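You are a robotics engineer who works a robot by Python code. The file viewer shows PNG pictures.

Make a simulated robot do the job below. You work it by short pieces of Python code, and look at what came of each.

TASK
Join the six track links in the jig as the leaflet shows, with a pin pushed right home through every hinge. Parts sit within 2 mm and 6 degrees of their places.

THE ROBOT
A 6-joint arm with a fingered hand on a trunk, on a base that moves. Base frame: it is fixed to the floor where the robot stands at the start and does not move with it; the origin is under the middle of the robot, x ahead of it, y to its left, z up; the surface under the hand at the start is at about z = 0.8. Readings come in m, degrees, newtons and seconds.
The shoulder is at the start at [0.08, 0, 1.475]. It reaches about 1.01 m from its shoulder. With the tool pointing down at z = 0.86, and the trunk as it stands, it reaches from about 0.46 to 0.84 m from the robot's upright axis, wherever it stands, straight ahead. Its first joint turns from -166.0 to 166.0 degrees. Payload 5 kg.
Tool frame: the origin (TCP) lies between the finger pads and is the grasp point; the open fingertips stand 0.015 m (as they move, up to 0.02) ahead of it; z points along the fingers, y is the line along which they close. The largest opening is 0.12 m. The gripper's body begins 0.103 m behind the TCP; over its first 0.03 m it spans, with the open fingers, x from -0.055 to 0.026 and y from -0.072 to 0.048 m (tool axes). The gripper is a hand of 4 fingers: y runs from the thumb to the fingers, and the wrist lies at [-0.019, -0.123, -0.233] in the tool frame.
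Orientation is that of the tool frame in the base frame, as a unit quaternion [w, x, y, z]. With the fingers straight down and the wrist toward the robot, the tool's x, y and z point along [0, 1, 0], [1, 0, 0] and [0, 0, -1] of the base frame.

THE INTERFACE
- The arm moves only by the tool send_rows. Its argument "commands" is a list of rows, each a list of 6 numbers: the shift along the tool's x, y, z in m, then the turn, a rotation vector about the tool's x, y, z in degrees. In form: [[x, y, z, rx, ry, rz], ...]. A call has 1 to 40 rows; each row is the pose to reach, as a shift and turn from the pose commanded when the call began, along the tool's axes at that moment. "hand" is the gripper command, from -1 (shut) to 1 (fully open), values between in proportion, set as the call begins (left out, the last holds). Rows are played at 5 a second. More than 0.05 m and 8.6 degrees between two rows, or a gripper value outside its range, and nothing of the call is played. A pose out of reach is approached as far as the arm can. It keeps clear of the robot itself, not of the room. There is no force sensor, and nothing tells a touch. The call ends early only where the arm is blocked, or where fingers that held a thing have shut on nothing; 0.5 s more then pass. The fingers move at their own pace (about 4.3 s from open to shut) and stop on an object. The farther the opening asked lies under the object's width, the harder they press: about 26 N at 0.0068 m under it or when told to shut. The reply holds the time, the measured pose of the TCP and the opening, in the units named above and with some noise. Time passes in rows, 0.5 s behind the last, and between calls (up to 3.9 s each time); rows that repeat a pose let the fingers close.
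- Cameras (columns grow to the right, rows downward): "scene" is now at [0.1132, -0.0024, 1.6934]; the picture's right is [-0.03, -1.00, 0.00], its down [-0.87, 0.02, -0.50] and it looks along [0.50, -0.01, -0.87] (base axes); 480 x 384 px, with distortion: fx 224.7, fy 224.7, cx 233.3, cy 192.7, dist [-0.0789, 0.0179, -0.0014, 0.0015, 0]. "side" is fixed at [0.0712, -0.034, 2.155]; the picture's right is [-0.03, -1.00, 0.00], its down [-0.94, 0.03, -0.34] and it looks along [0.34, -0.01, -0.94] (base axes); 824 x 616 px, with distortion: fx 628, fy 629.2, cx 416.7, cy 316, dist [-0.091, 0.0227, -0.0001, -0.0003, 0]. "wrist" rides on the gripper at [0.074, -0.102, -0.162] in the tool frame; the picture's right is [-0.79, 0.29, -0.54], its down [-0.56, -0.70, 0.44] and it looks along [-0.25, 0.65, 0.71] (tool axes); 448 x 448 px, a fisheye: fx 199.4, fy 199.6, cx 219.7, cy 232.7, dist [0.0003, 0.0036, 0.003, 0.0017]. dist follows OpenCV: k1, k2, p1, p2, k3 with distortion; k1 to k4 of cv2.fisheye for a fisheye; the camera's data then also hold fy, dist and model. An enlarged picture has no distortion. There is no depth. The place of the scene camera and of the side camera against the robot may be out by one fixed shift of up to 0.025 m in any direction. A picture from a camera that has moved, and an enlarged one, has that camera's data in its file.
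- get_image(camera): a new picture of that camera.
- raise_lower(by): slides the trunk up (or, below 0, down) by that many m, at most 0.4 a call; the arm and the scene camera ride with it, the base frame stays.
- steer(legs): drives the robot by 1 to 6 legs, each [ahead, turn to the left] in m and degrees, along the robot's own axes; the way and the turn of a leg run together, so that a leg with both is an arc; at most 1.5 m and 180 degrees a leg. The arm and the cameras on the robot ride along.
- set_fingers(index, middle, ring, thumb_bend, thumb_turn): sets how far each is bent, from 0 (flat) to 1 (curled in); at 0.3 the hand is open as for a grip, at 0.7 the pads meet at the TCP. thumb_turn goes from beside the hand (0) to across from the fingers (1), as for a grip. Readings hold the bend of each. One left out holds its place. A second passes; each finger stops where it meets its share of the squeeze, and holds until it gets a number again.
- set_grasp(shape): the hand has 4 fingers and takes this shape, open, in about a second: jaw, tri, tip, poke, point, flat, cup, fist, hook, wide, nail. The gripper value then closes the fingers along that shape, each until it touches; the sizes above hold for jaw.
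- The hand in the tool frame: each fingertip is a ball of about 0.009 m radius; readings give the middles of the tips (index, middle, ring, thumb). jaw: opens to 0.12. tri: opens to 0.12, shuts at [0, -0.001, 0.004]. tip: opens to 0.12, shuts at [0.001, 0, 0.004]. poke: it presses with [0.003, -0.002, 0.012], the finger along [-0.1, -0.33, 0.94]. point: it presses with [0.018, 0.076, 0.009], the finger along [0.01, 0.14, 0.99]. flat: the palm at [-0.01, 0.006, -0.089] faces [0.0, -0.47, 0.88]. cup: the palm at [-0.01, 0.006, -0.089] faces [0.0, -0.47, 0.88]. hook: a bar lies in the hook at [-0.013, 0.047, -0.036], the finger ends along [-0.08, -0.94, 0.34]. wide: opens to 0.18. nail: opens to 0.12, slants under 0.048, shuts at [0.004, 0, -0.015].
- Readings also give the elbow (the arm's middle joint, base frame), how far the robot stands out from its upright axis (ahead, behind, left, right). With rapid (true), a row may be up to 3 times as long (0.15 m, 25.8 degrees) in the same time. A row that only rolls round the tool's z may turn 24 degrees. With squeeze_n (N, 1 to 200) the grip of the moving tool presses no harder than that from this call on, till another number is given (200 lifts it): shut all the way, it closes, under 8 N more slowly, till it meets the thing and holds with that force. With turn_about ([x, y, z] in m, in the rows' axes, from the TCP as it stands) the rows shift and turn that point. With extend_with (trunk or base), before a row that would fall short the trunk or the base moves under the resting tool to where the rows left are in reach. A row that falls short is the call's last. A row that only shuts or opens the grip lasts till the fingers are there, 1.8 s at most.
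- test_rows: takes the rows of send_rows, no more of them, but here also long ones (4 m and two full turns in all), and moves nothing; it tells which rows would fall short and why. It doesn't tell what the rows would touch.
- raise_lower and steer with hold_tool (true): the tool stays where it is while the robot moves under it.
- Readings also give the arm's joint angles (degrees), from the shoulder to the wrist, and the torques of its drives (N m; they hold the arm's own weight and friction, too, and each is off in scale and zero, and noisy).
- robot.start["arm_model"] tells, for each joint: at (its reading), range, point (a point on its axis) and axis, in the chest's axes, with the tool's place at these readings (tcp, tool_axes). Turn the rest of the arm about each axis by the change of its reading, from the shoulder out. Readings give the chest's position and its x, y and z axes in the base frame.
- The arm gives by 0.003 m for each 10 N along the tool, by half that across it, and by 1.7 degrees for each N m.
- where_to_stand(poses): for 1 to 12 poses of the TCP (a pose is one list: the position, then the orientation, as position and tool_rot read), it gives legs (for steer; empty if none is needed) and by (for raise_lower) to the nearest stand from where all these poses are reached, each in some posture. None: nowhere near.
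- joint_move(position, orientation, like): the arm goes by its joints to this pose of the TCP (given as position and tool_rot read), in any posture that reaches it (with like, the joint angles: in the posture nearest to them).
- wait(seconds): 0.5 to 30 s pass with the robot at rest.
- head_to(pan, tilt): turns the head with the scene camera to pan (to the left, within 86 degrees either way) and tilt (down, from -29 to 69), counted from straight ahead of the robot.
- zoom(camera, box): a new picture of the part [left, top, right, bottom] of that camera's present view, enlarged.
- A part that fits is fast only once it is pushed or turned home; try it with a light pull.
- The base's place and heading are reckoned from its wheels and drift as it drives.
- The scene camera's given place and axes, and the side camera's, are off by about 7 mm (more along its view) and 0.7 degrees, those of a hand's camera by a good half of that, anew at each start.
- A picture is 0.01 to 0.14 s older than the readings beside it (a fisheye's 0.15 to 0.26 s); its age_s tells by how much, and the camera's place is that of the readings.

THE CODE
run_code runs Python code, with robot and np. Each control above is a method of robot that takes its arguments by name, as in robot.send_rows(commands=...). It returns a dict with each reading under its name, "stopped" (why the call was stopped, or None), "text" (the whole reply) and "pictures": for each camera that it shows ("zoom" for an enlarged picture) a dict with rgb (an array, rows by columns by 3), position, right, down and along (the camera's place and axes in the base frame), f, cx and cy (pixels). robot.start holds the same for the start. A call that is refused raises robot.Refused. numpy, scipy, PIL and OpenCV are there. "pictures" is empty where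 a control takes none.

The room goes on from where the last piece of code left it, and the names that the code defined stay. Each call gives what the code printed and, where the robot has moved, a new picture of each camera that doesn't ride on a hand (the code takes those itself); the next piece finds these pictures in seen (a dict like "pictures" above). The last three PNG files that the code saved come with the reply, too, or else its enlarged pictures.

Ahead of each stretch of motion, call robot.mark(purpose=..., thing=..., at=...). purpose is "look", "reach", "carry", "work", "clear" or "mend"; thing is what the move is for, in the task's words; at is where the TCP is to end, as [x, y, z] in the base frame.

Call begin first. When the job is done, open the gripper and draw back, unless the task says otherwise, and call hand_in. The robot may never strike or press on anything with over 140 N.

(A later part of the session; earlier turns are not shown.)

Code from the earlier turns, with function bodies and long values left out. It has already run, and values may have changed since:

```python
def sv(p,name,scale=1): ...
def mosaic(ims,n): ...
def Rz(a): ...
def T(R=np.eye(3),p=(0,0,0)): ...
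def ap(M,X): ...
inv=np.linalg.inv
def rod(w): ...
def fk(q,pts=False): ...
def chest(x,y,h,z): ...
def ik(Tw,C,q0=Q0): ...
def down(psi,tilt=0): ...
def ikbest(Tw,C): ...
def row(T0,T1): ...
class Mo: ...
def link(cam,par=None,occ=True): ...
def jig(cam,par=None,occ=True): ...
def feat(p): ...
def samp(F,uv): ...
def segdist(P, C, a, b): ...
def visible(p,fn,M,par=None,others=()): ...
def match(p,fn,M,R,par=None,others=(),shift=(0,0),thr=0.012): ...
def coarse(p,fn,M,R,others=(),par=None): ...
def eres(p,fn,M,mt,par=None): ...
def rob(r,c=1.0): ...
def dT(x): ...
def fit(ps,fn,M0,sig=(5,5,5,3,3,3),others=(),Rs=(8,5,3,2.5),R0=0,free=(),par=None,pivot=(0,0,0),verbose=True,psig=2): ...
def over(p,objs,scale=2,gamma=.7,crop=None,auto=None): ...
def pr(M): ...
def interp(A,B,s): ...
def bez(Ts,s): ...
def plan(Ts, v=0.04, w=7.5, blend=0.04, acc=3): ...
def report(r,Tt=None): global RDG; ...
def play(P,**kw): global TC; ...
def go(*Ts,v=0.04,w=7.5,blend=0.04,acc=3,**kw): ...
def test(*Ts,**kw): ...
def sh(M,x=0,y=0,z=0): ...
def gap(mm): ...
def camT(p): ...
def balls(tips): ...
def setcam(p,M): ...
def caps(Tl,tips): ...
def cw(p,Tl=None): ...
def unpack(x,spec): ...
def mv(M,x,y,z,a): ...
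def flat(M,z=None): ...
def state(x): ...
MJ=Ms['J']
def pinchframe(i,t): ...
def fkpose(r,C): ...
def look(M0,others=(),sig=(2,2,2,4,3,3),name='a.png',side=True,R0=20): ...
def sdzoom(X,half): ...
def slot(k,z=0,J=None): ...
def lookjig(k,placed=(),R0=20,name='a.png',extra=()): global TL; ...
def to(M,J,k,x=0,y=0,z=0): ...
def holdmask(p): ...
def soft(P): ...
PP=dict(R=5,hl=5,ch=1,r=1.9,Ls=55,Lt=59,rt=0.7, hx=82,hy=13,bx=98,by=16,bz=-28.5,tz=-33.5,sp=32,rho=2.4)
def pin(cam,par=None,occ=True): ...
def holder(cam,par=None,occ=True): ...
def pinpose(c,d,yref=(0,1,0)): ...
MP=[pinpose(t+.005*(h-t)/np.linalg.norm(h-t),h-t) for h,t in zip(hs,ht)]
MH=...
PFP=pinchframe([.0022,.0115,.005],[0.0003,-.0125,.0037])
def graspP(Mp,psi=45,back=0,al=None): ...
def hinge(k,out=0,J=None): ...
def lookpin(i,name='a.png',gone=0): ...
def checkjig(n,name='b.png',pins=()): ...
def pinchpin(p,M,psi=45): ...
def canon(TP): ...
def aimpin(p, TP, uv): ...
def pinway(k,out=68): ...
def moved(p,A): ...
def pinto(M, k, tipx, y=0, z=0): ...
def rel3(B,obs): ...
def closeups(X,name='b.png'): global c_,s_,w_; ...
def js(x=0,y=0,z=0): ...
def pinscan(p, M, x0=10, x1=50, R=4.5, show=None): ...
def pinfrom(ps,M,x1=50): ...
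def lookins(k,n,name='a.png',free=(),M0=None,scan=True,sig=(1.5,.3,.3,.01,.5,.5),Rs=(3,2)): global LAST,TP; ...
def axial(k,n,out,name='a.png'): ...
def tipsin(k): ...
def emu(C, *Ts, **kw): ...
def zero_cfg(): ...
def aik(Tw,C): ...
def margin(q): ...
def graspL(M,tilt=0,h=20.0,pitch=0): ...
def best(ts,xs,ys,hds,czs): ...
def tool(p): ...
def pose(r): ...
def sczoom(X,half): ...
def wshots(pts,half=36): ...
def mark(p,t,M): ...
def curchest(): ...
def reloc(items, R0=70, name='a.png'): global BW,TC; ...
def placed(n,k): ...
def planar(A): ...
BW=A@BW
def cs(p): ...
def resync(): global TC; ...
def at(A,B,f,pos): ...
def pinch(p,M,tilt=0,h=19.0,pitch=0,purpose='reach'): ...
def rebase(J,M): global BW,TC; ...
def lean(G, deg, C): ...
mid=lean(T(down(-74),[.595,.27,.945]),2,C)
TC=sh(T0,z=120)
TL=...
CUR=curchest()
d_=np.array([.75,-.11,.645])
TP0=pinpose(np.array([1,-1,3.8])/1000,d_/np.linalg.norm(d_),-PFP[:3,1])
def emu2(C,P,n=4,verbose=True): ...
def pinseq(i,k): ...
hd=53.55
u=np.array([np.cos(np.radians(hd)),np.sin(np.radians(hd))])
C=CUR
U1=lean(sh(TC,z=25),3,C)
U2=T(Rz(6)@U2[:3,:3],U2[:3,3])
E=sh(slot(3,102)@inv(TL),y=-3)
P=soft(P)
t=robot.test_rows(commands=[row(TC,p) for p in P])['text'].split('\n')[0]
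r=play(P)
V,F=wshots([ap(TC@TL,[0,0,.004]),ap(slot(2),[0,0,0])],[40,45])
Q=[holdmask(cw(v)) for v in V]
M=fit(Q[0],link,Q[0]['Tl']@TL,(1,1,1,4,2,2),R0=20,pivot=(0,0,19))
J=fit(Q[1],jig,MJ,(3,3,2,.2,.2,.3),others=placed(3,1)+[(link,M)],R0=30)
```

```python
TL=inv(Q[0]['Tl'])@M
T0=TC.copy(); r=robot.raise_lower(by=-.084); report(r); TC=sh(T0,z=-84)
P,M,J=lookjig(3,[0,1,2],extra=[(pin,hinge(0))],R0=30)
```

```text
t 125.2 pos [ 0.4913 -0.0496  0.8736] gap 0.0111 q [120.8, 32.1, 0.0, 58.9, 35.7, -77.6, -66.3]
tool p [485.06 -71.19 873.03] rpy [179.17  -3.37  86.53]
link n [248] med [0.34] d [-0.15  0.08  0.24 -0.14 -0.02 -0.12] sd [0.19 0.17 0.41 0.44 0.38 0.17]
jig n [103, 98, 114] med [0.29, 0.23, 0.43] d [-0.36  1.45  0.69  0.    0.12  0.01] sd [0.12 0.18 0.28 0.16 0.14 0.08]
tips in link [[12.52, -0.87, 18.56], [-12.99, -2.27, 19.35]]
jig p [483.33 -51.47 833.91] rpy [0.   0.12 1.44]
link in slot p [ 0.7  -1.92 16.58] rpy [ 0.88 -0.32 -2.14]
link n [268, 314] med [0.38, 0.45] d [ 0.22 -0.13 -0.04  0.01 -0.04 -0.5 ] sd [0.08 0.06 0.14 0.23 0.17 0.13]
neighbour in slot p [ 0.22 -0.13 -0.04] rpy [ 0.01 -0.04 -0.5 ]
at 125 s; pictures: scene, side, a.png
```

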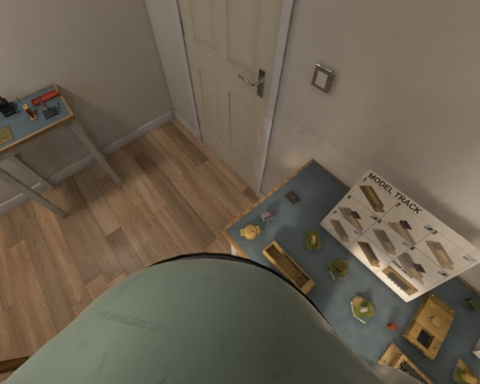

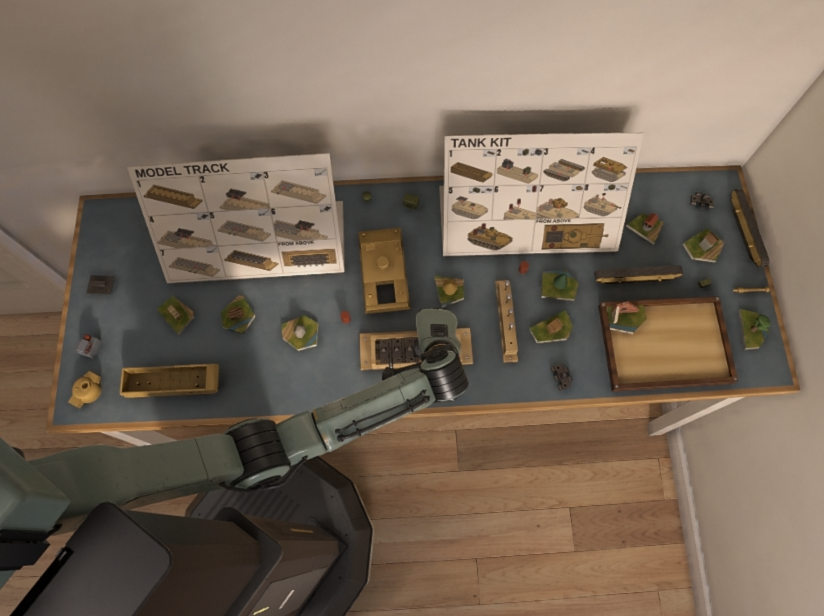

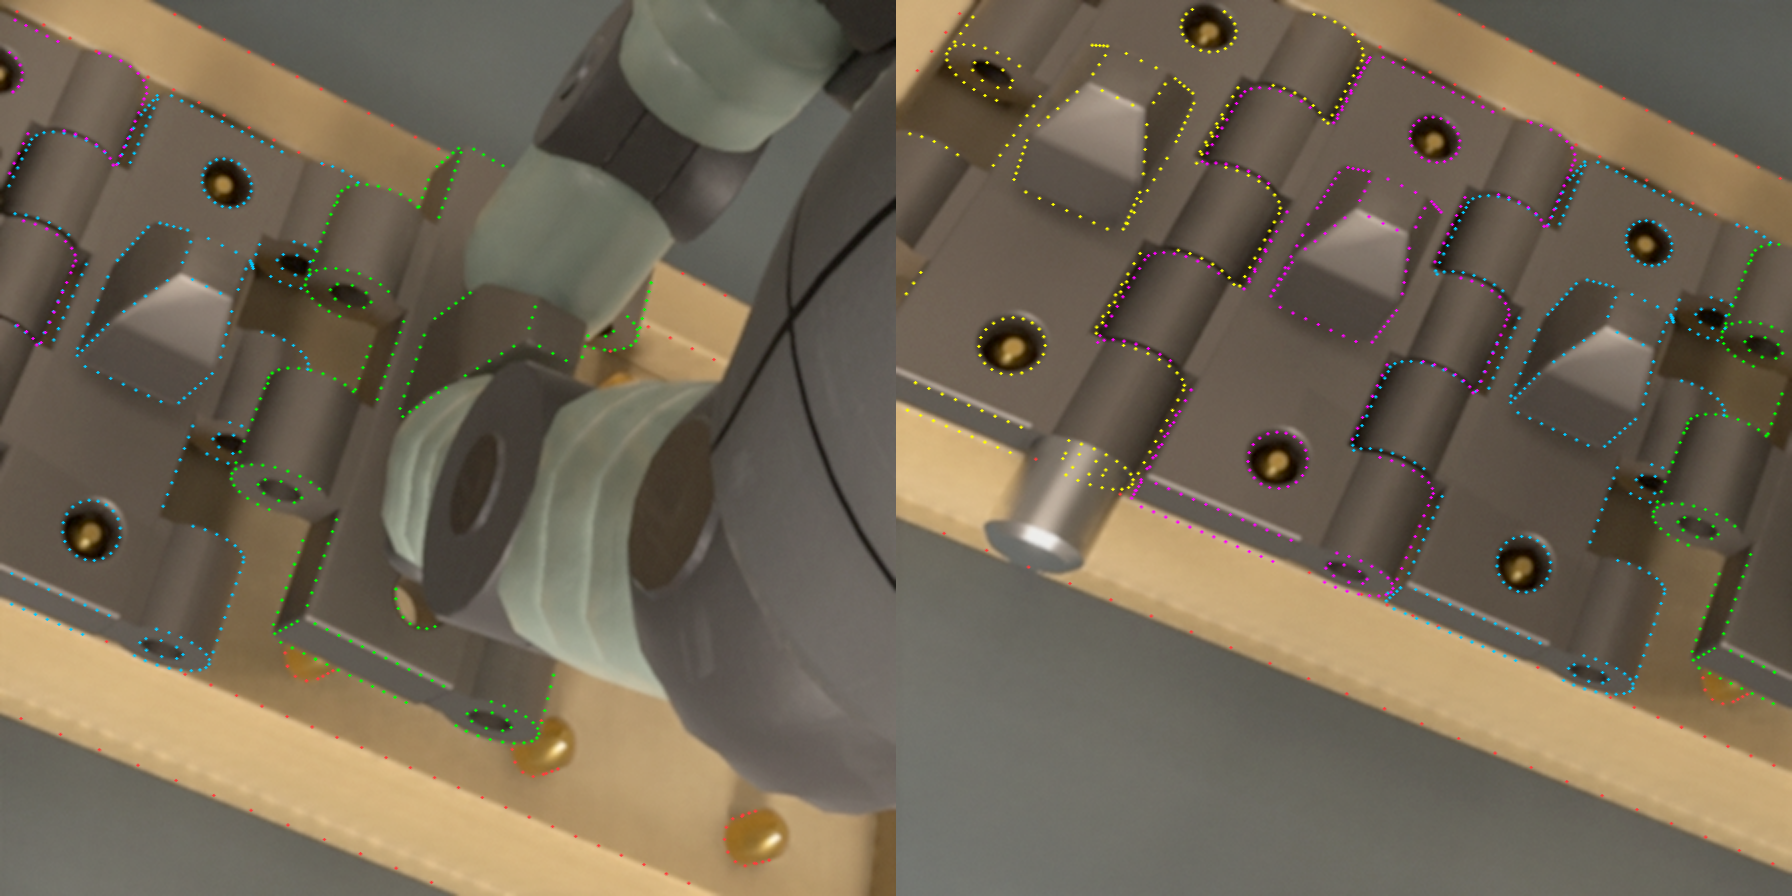

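```python
G=to(M,J,3,0,-.1,11.3)
r=play([interp(TC,G,.6),interp(TC,G,.95),G])
P,M,J=lookjig(3,[0,1,2],extra=[(pin,hinge(0))])
```

```text
t 126.1 pos [ 0.491  -0.0476  0.8677] gap 0.0111 q [120.5, 32.2, 0.0, 58.2, 35.5, -77.5, -68.8]
  err mm [-0.   0.3 -0.6] deg [ 0.    0.17 -0.02] chest z 1.4606
tool p [485.2  -69.94 867.84] rpy [179.5   -2.31  88.73]
link n [248] med [0.34] d [ 0.08  0.01 -0.11  0.13  0.07 -0.01] sd [0.19 0.17 0.41 0.44 0.35 0.17]
jig n [90, 59, 96] med [0.17, 0.34, 0.37] d [ 0.18  0.13  1.19  0.07  0.11 -0.09] sd [0.17 0.24 0.34 0.17 0.14 0.1 ]
tips in link [[12.44, -0.88, 18.69], [-13.07, -2.28, 19.45]]
jig p [483.91 -52.77 834.41] rpy [0.07 0.11 1.35]
link in slot p [ 0.11  0.28 10.74] rpy [-0.1   0.15  0.17]
link n [285, 299] med [0.49, 0.48] d [ 0.25 -0.46 -0.08 -0.03  0.03 -0.55] sd [0.09 0.06 0.14 0.21 0.17 0.12]
neighbour in slot p [ 0.25 -0.46 -0.08] rpy [-0.03  0.03 -0.55]
at 126 s; pictures: scene, side, a.png
```

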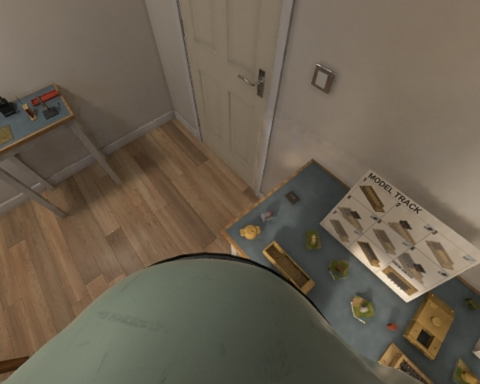

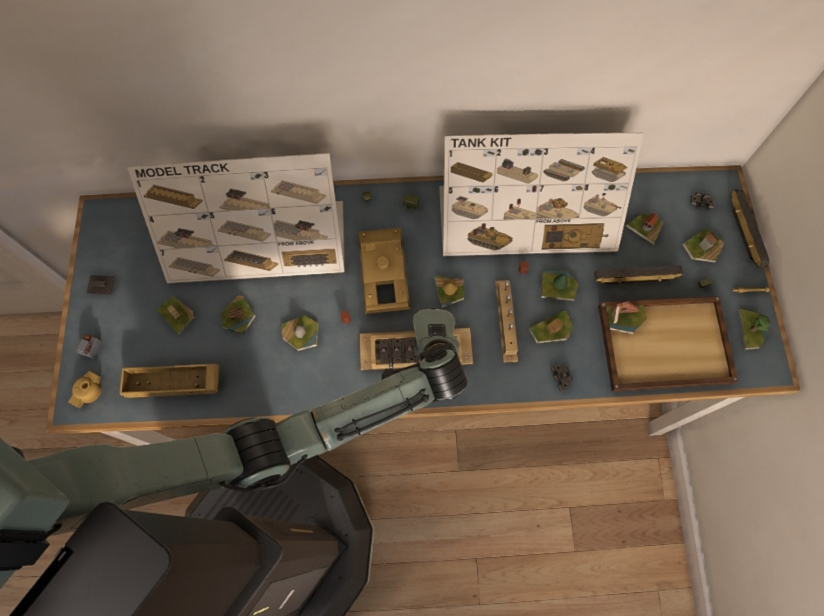

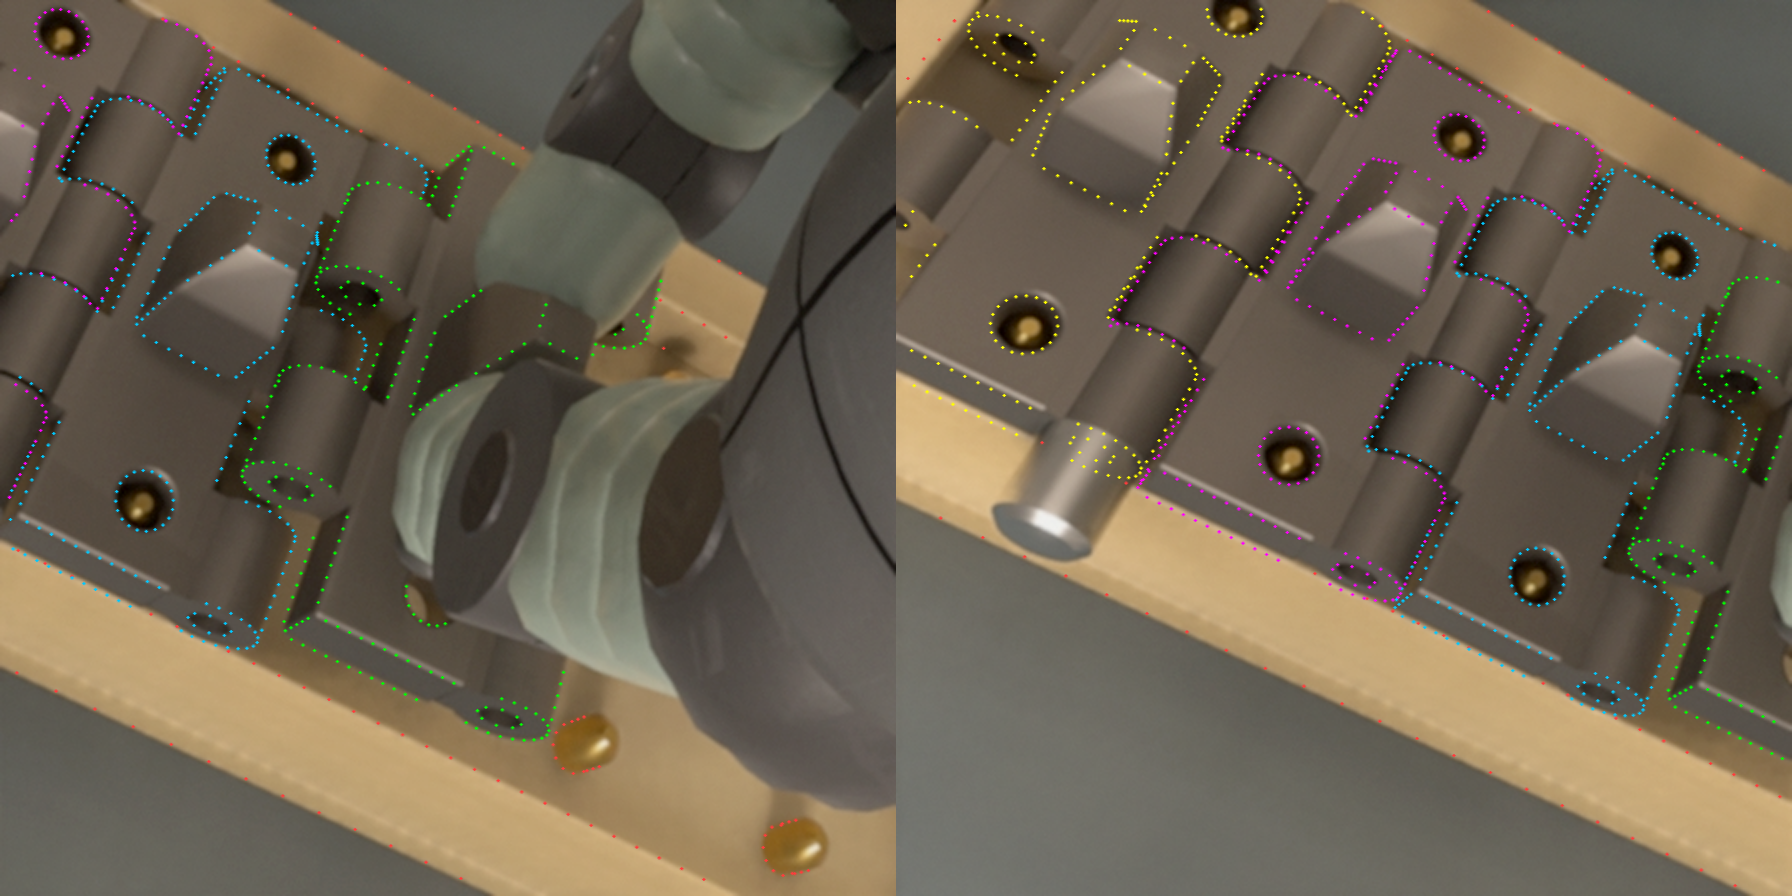

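```python
G=js(-.1,-.55,-4.5)
r=play([js(-.1,-.5,-1),js(-.1,-.55,-2.5),js(-.1,-.55,-4.2),G]); print(r['fingertips'],r['joint torques'])
P,M,J=lookjig(3,[0,1,2],extra=[(pin,hinge(0))])
e=inv(slot(3,0,J))@M
if e[2,3]<.0072 and abs(e[2,0])<.02 and abs(e[2,1])<.03:
    r=play([sh(TC,z=z) for z in (-2.5,-5,-7,-8,-8.2)]); print(r['fingertips'],r['joint torques'])
    P,M,J=lookjig(3,[0,1,2],extra=[(pin,hinge(0))])
```

```text
t 127.1 pos [ 0.492  -0.0477  0.8641] gap 0.0111 q [120.5, 32.4, 0.0, 57.0, 35.6, -76.7, -69.4]
  err mm [1.1 0.7 0.3] deg [ 0.09  0.25 -0.02] chest z 1.4606
[[0.003, 0.0116, 0.0043], [-0.0106, -0.0032, -0.069], [-0.0331, -0.0053, -0.0765], [0.0004, -0.0138, 0.0031]] [-0.32, 25.04, 0.79, 10.24, 1.52, 0.21, 0.04]
tool p [484.58 -71.8  861.88] rpy [179.56  -2.28  88.63]
link n [231] med [0.33] d [-0.04 -0.04  0.05  0.17  0.04  0.03] sd [0.2  0.17 0.41 0.45 0.37 0.17]
jig n [89, 65, 108] med [0.18, 0.29, 0.31] d [-0.77 -0.35 -1.34  0.03  0.18 -0.04] sd [0.14 0.23 0.31 0.17 0.14 0.08]
tips in link [[12.48, -0.85, 18.65], [-13.03, -2.23, 19.39]]
jig p [482.97 -53.27 831.88] rpy [0.03 0.18 1.39]
link in slot p [ 0.31 -1.09  7.35] rpy [0.09 0.18 0.05]
link n [286, 299] med [0.44, 0.5] d [ 0.21 -0.29 -0.09  0.02  0.02 -0.51] sd [0.09 0.06 0.14 0.21 0.17 0.13]
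neighbour in slot p [ 0.21 -0.29 -0.09] rpy [ 0.02  0.02 -0.51]
at 127 s; pictures: scene, side, a.png
```

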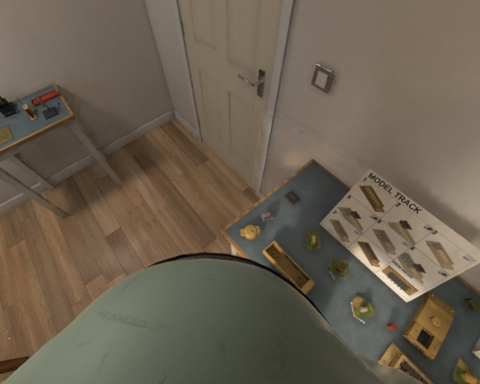

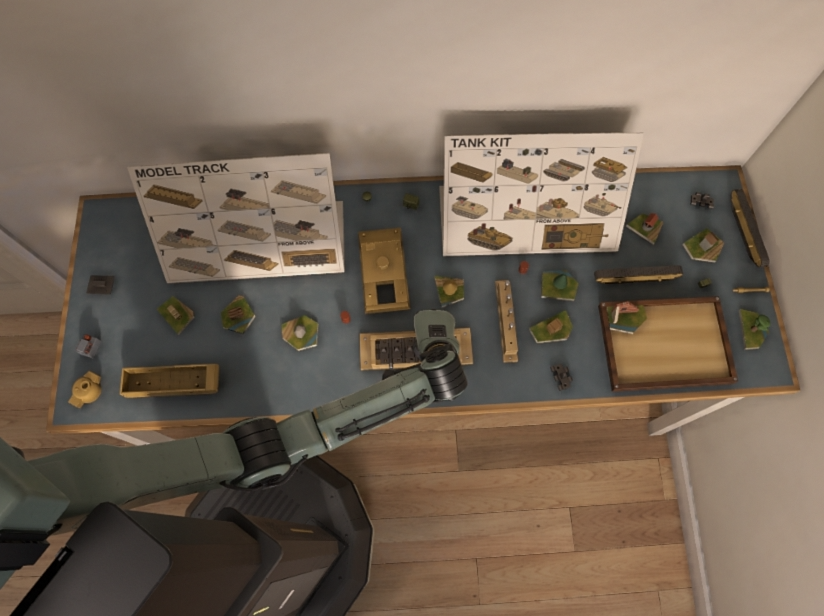

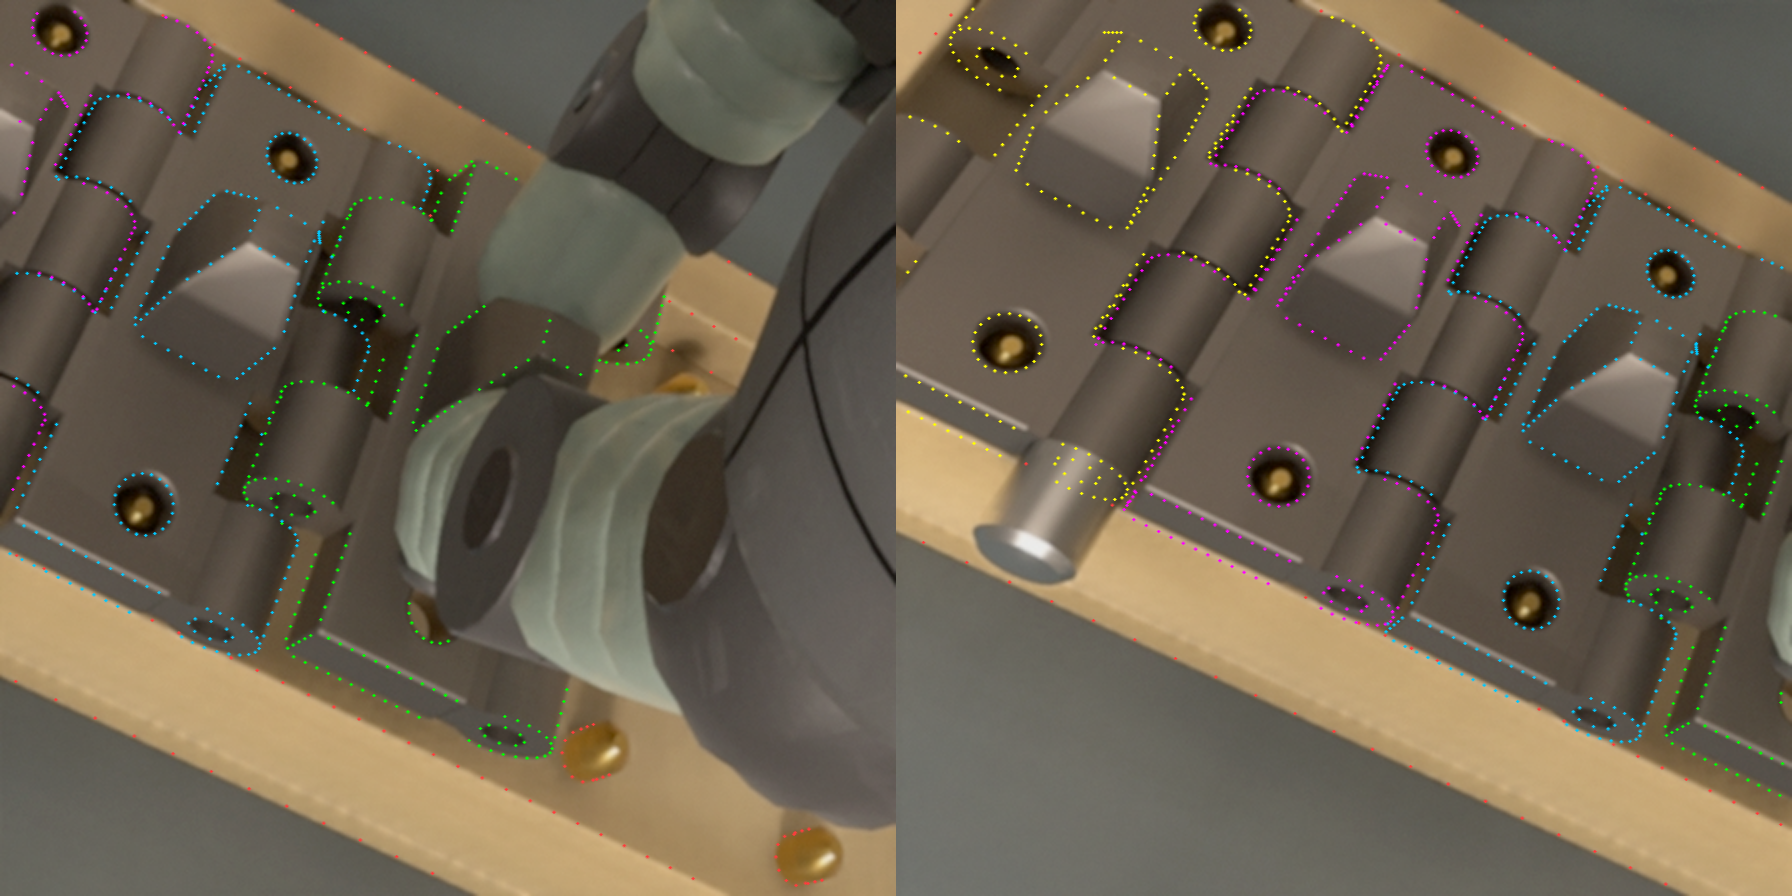

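```python
r=play([js(-.1,.6,-1.5),js(-.1,.8,-4),js(-.1,.8,-6.5),js(-.1,.8,-8.3),js(-.1,.8,-9),js(-.1,.8,-9.2)]); print(r['fingertips'],r['joint torques'])
P,M,J=lookjig(3,[0,1,2],extra=[(pin,hinge(0))])
```

```text
t 128.5 pos [ 0.4903 -0.0459  0.8562] gap 0.0112 q [120.5, 32.4, 0.0, 55.7, 35.9, -75.7, -70.2]
  err mm [-0.5  1.8  1.6] deg [ 0.08  0.09 -0.02] chest z 1.4607
[[0.003, 0.0116, 0.0043], [-0.0106, -0.0032, -0.069], [-0.0331, -0.0053, -0.0765], [0.0004, -0.0138, 0.0031]] [-0.07, 22.36, 0.94, 8.34, 0.87, 0.43, -0.04]
tool p [483.16 -69.69 856.67] rpy [179.47  -2.24  88.61]
link n [172] med [0.33] d [ 0.11 -0.34  0.19  0.22 -0.38  0.5 ] sd [0.21 0.2  0.45 0.49 0.38 0.2 ]
jig n [92, 70, 102] med [0.35, 0.32, 0.44] d [-1.46  0.31  1.14  0.01  0.1  -0.06] sd [0.14 0.22 0.28 0.17 0.14 0.08]
tips in link [[12.36, -0.62, 18.38], [-13.16, -1.78, 19.3]]
jig p [482.26 -52.63 834.36] rpy [0.01 0.1  1.37]
link in slot p [-0.07  0.11 -0.15] rpy [ 0.29 -0.21  0.56]
link n [311, 304] med [0.47, 0.43] d [ 0.06  0.    0.01 -0.14 -0.04 -0.3 ] sd [0.09 0.06 0.13 0.2  0.16 0.11]
neighbour in slot p [0.06 0.   0.01] rpy [-0.14 -0.04 -0.3 ]
at 129 s; pictures: scene, side, a.png
```

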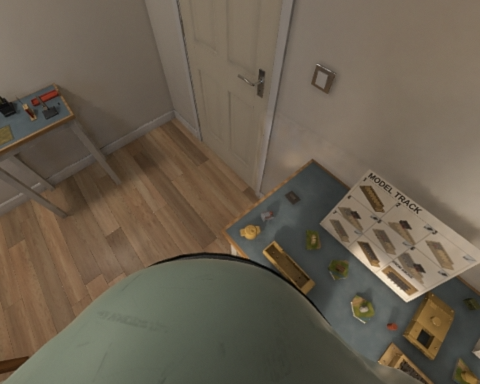

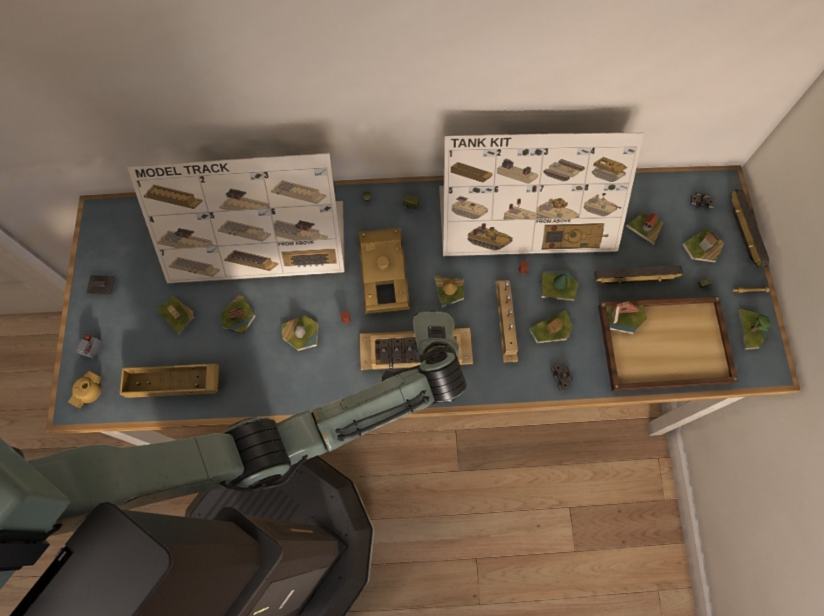

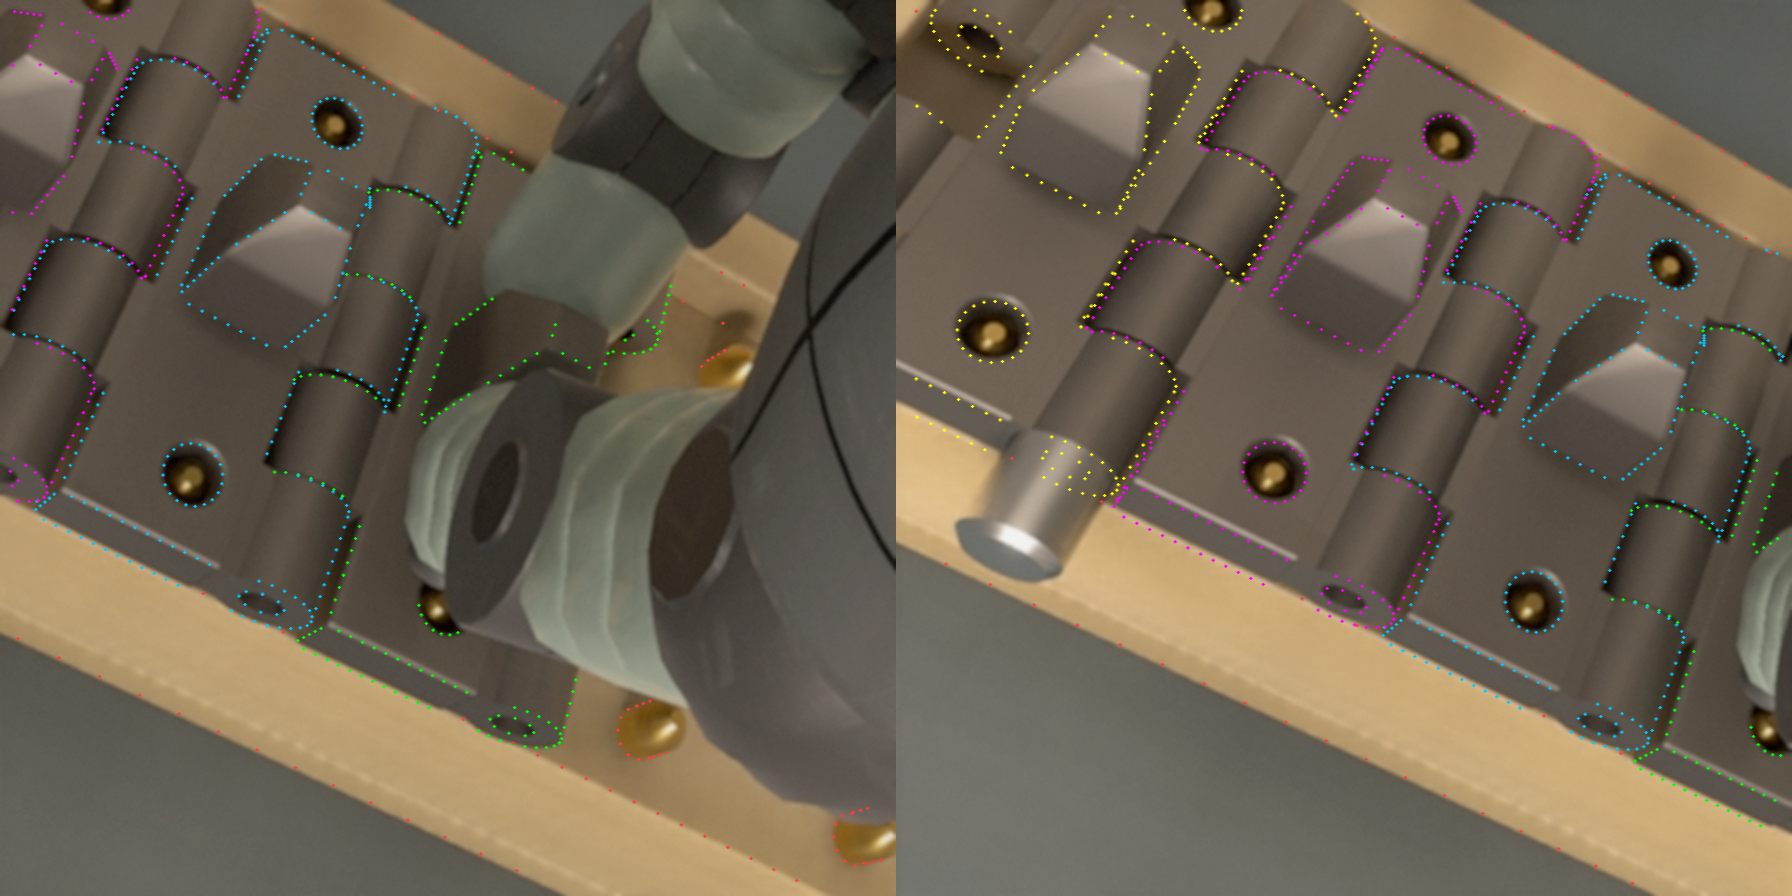

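```python
mark('clear','track link',sh(TC,z=71.5))
r=play([sh(TC,z=1.5)]); r=play([TC],hand=gap(26)); print(r['fingertips'])
assert r['fingertips'][0][1]-r['fingertips'][3][1]>.036
go(sh(TC,z=70),v=.025,acc=2)
T0=TC.copy()
mark('reach','pin',graspP(MP[1]))
r=robot.steer(legs=[[-.49,0]],hold_tool=True); report(r); print(r['stopped']); print(pr(T0)); resync()
V,F=wshots([ap(slot(2),[0,0,0])],60); q=cw(V[0])
A=reloc([(q,jig,MJ,placed(4,1))],R0=90); print(pr(A))
```

```text
t 128.9 pos [ 0.4903 -0.0459  0.8563] gap 0.0112 q [120.5, 32.4, 0.0, 55.9, 35.8, -75.8, -70.1]
  err mm [-0.5  1.8  0.2] deg [ 0.09  0.25 -0.02] chest z 1.4606
t 130.4 pos [ 0.4901 -0.046   0.8563] gap 0.0333 q [120.5, 32.4, 0.0, 55.9, 35.8, -75.8, -70.1]
  err mm [-0.7  1.7  0.2] deg [ 0.09  0.25 -0.02] chest z 1.4606
[[0.0006, 0.0241, 0.0044], [-0.0112, -0.0047, -0.057], [-0.0328, -0.0085, -0.0679], [-0.0005, -0.0232, 0.0042]]
t 131.7 pos [ 0.4907 -0.0471  0.9263] gap 0.0256 q [120.5, 31.7, 0.0, 68.6, 34.6, -85.6, -63.1]
  err mm [-0.1  0.6  0.2] deg [ 0.    0.17 -0.02] chest z 1.4606
t 141.7 pos [ 0.4898 -0.0394  0.9276] gap 0.0256 q [69.4, 24.5, 0.0, 80.7, 11.3, -69.4, -14.4]
None
p [484.08 -70.45 926.08] rpy [179.5   -2.27  88.75]
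p [483.29 -62.16 927.6 ] rpy [179.57  -2.35  89.62] 
 p [483.16 -61.8  925.78] rpy [179.54  -2.22  89.47] 
 p [482.6  -62.13 926.75] rpy [179.57  -2.25  89.59]
chest p [-212.33  -14.42 1460.4 ] rpy [ 0.   0.  54.4]
jig n [366] med [0.34] d [-5.46  0.67  1.01 -0.04  0.05  0.3 ] sd [0.15 0.1  0.39 0.14 0.17 0.08]
drift mm,mm,deg [ 5.28  2.64 -0.27] rms mm 0.24
p [5.35 1.64 0.  ] rpy [ 0.    0.   -0.27]
at 142 s; pictures: scene, side, a.png
```

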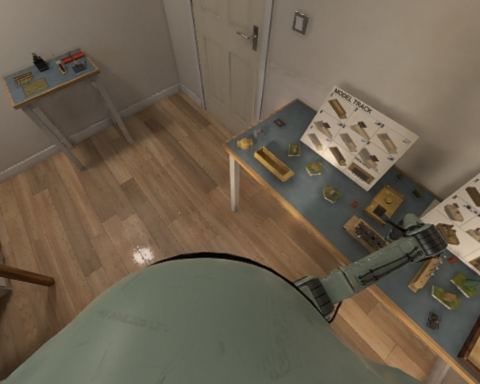

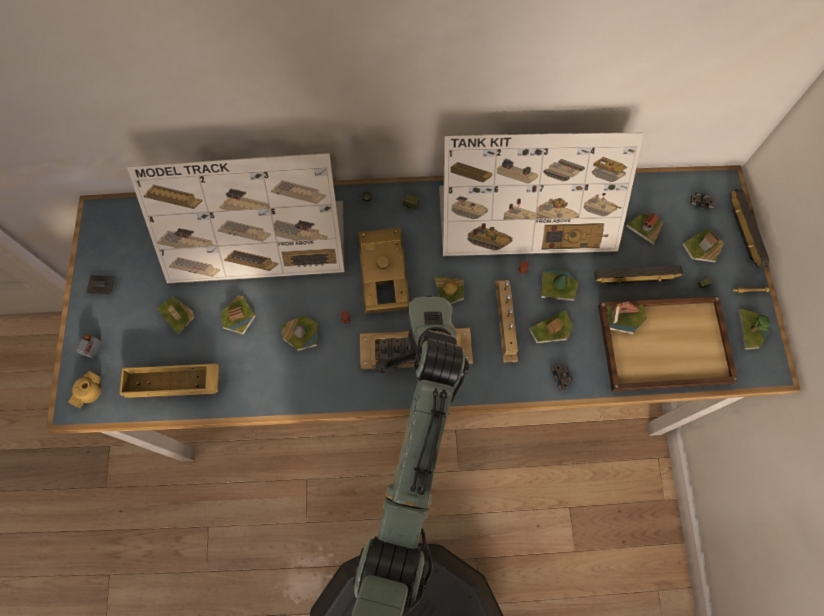

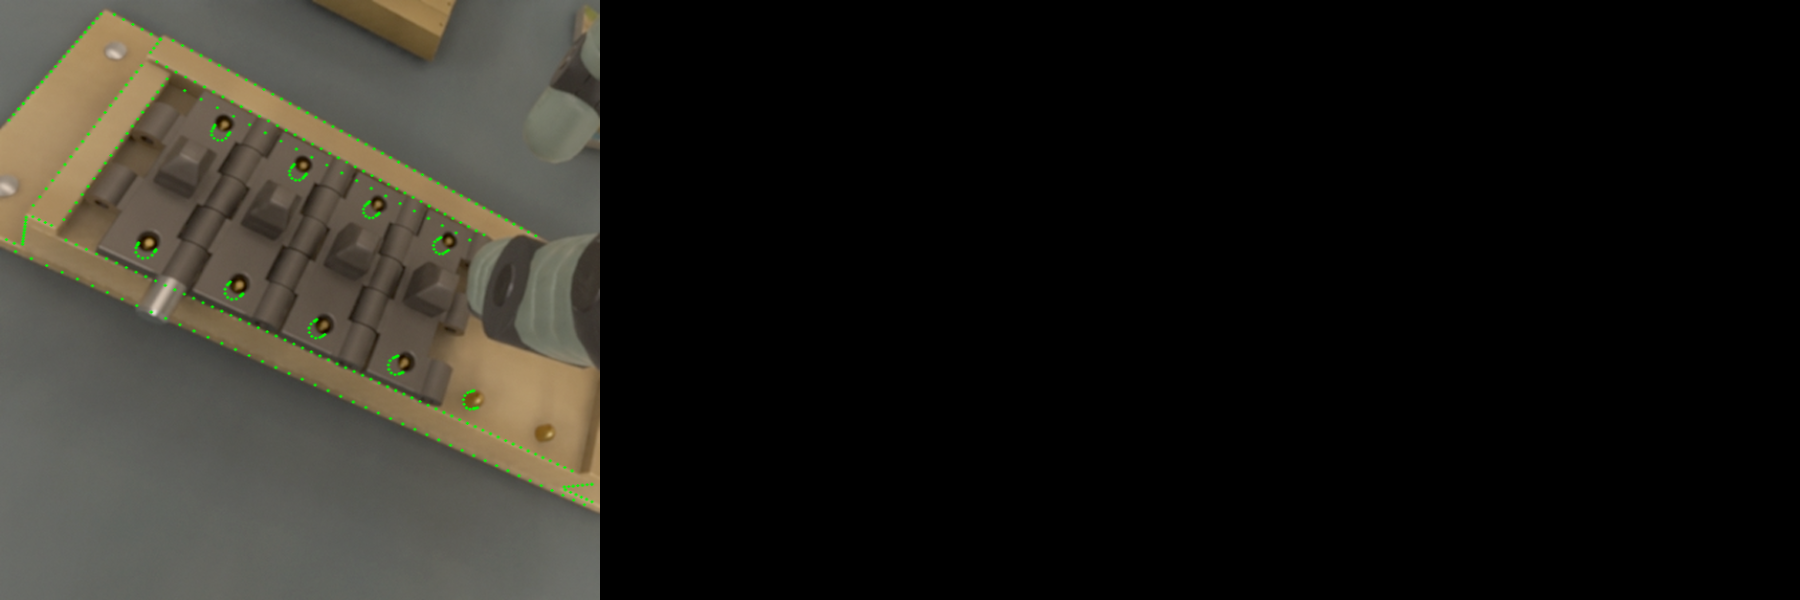

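```python
BW=A@BW; resync(); CUR=C=curchest()
i=1
way=[sh(graspP(MP[i],back=35),z=35),graspP(MP[i],back=9)]
P=soft(plan([TC,*way])); print([round(margin(aik(p,C))) for p in P]); print([p[:3,3].round(3).tolist() for p in P])
t=robot.test_rows(commands=[row(TC,p) for p in P])['text'].split('\n')[0]; print(t); assert t.startswith('every')
mark('reach','pin',graspP(MP[i]))
play(P,hand=gap(26))
p,M,H=lookpin(i)
```

```text
p [488.34 -62.79 927.6 ] rpy [179.57  -2.35  89.35] 
 p [488.21 -62.43 925.78] rpy [179.54  -2.22  89.2 ] 
 p [487.65 -62.75 926.75] rpy [179.57  -2.25  89.32]
chest p [-207.05  -11.78 1460.4 ] rpy [ 0.    0.   54.13]
[27, 27, 26, 25, 24, 24, 23, 23, 23, 24, 20, 18, 18]
[[0.489, -0.069, 0.926], [0.49, -0.082, 0.926], [0.492, -0.102, 0.926], [0.494, -0.122, 0.926], [0.496, -0.142, 0.926], [0.498, -0.162, 0.926], [0.5, -0.182, 0.925], [0.501, -0.201, 0.925], [0.503, -0.221, 0.925], [0.509, -0.244, 0.91], [0.516, -0.251, 0.886], [0.519, -0.254, 0.876], [0.519, -0.255, 0.874]]
every row is in reach
t 144.8 pos [ 0.5276 -0.2302  0.8731] gap 0.0256 q [85.7, 26.1, 0.0, 55.8, 55.0, -35.9, -123.7]
  err mm [ 0.9  0.1 -0.6] deg [ 0.34  0.16 -0.3 ] chest z 1.4608
tool p [ 522.06 -252.46  873.16] rpy [170.65  49.81 126.99]
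holder n [272, 244] med [0.2, 0.27] d [ 2.74  0.58 -1.02 -0.17 -0.19  0.12] sd [0.31 0.1  0.13 0.1  0.07 0.06]
p [ 561.59 -260.31  832.49] rpy [-0.2  -0.19  1.56]
pin n [105] med [0.29] d [ 0.1   0.01 -0.01  0.   -0.01  0.12] sd [0.15 0.12 0.29 0.01 0.66 0.35]
head in pinch frame [-0.5  -1.11 10.16] [ 0.7616 -0.0014  0.6481]
at 145 s; pictures: scene, side, a.png
```

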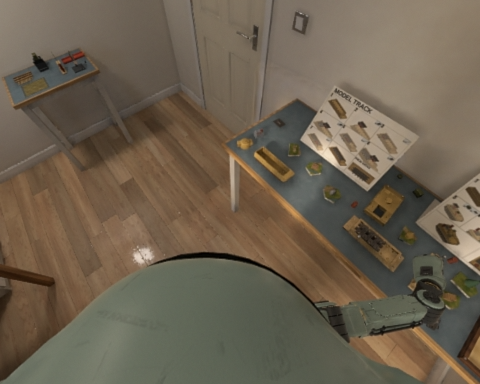

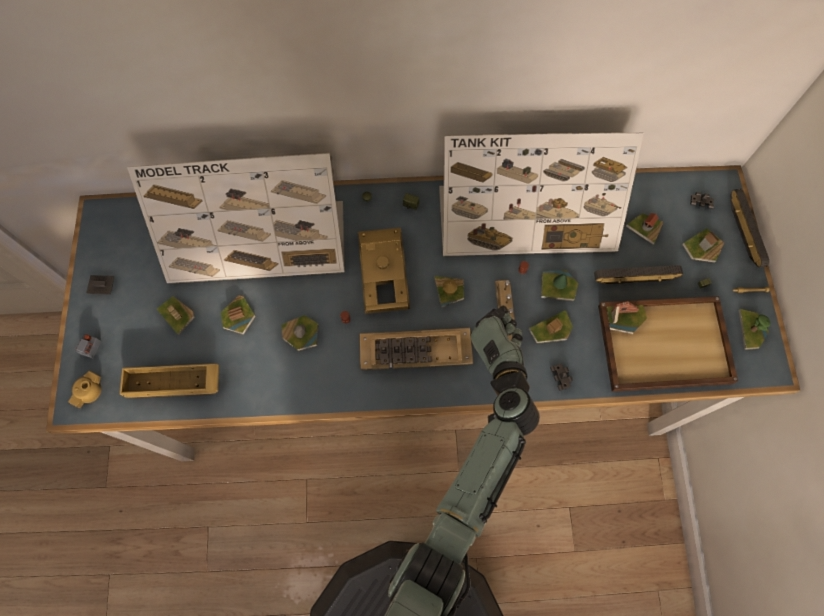

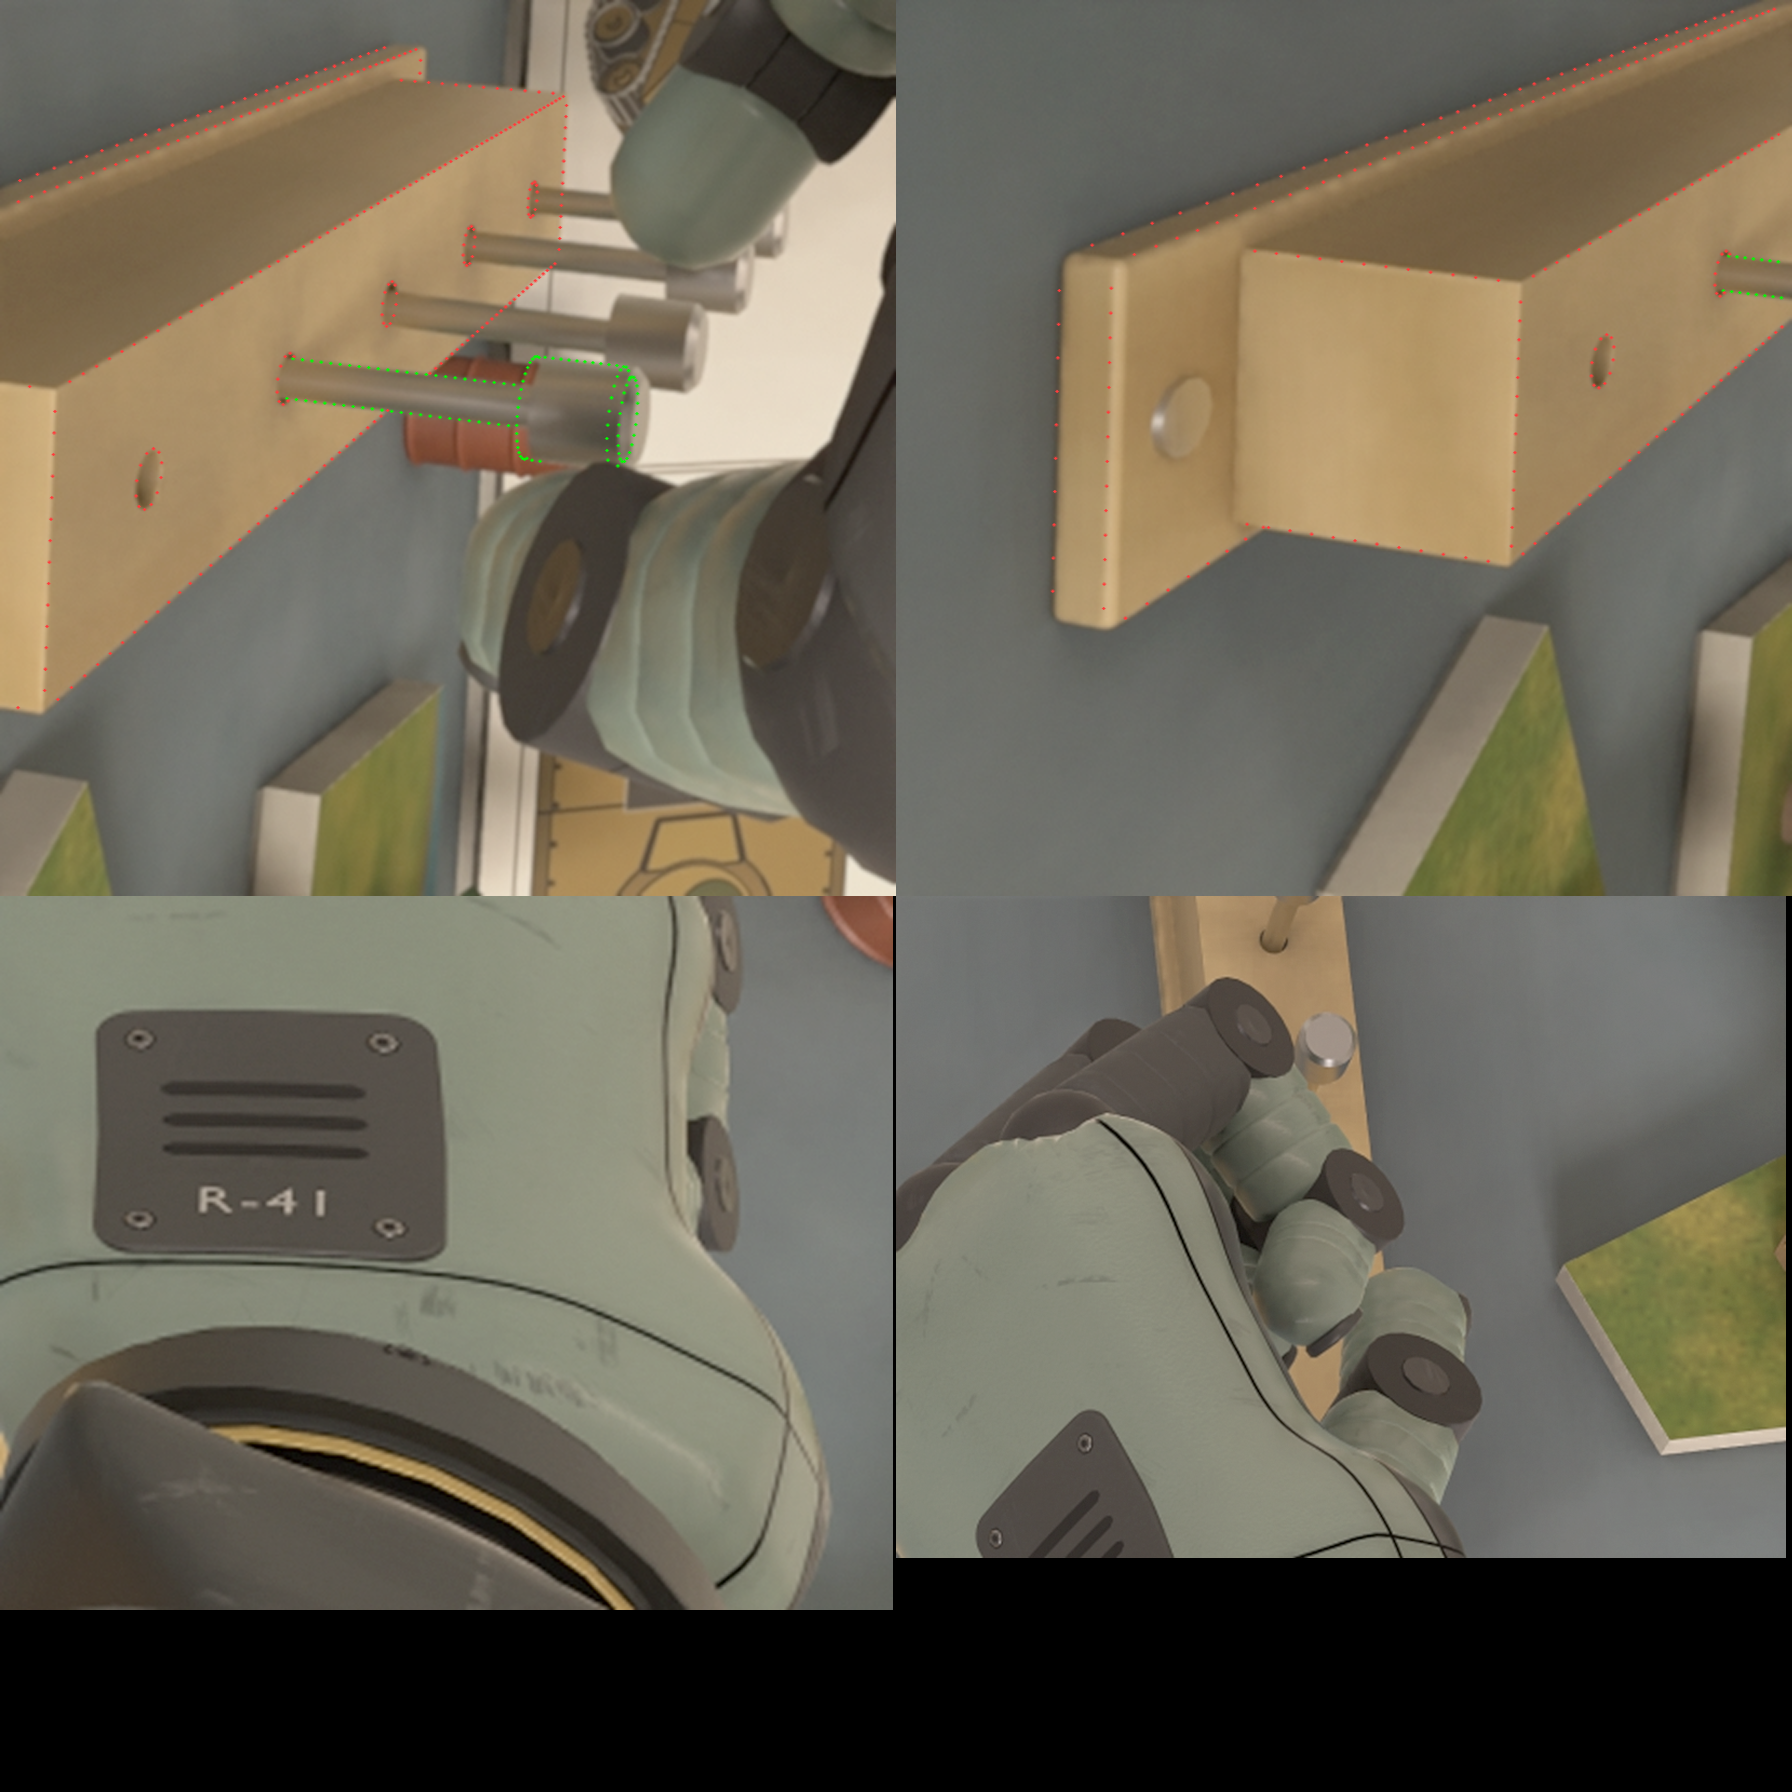

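```python
M_=fit(p,pin,M@T(p=[-.0011,0,0]),(.7,.2,.2,.01,.5,.5),others=[(holder,H)],Rs=(2.5,2))
X=M[:3,3]
w=cw(wshots([X],14)[0][0],p['Tl'])
M3=fit(w,pin,M_,(.7,.2,.2,.01,.5,.5),others=[(holder,H)],Rs=(5,3,2))
sv(mosaic([over(w,[(pin,M)],2),over(w,[(pin,M3)],2)],2),'a.png'); print(PP); print((inv(H)@M3)[:3,3],(inv(MH)@MP[1])[:3,3],(inv(MH)@MP[0])[:3,3])
```

```text
pin n [117] med [0.34] d [-0.06  0.04 -0.   -0.    0.01 -0.08] sd [0.13 0.1  0.19 0.01 0.48 0.29]
pin n [114] med [0.58] d [-0.05  0.01 -0.02 -0.    0.02 -0.1 ] sd [0.1  0.09 0.19 0.01 0.47 0.25]
{'R': 4.98, 'hl': 4.95, 'ch': 0.9, 'r': 1.98, 'Ls': 56.8, 'Lt': 60, 'rt': 0.7105879528001114, 'hx': 81.7973931206073, 'hy': 12.968308174825989, 'bx': 98.07458181981232, 'by': 16, 'bz': -29, 'tz': -34, 'sp': 31.980372171956418, 'rho': 2.5684334060726597}
[-0.0328  0.0003  0.0321] [-0.0327  0.0002  0.031 ] [-0.0626 -0.0007  0.031 ]
at 145 s; pictures: a.png
```

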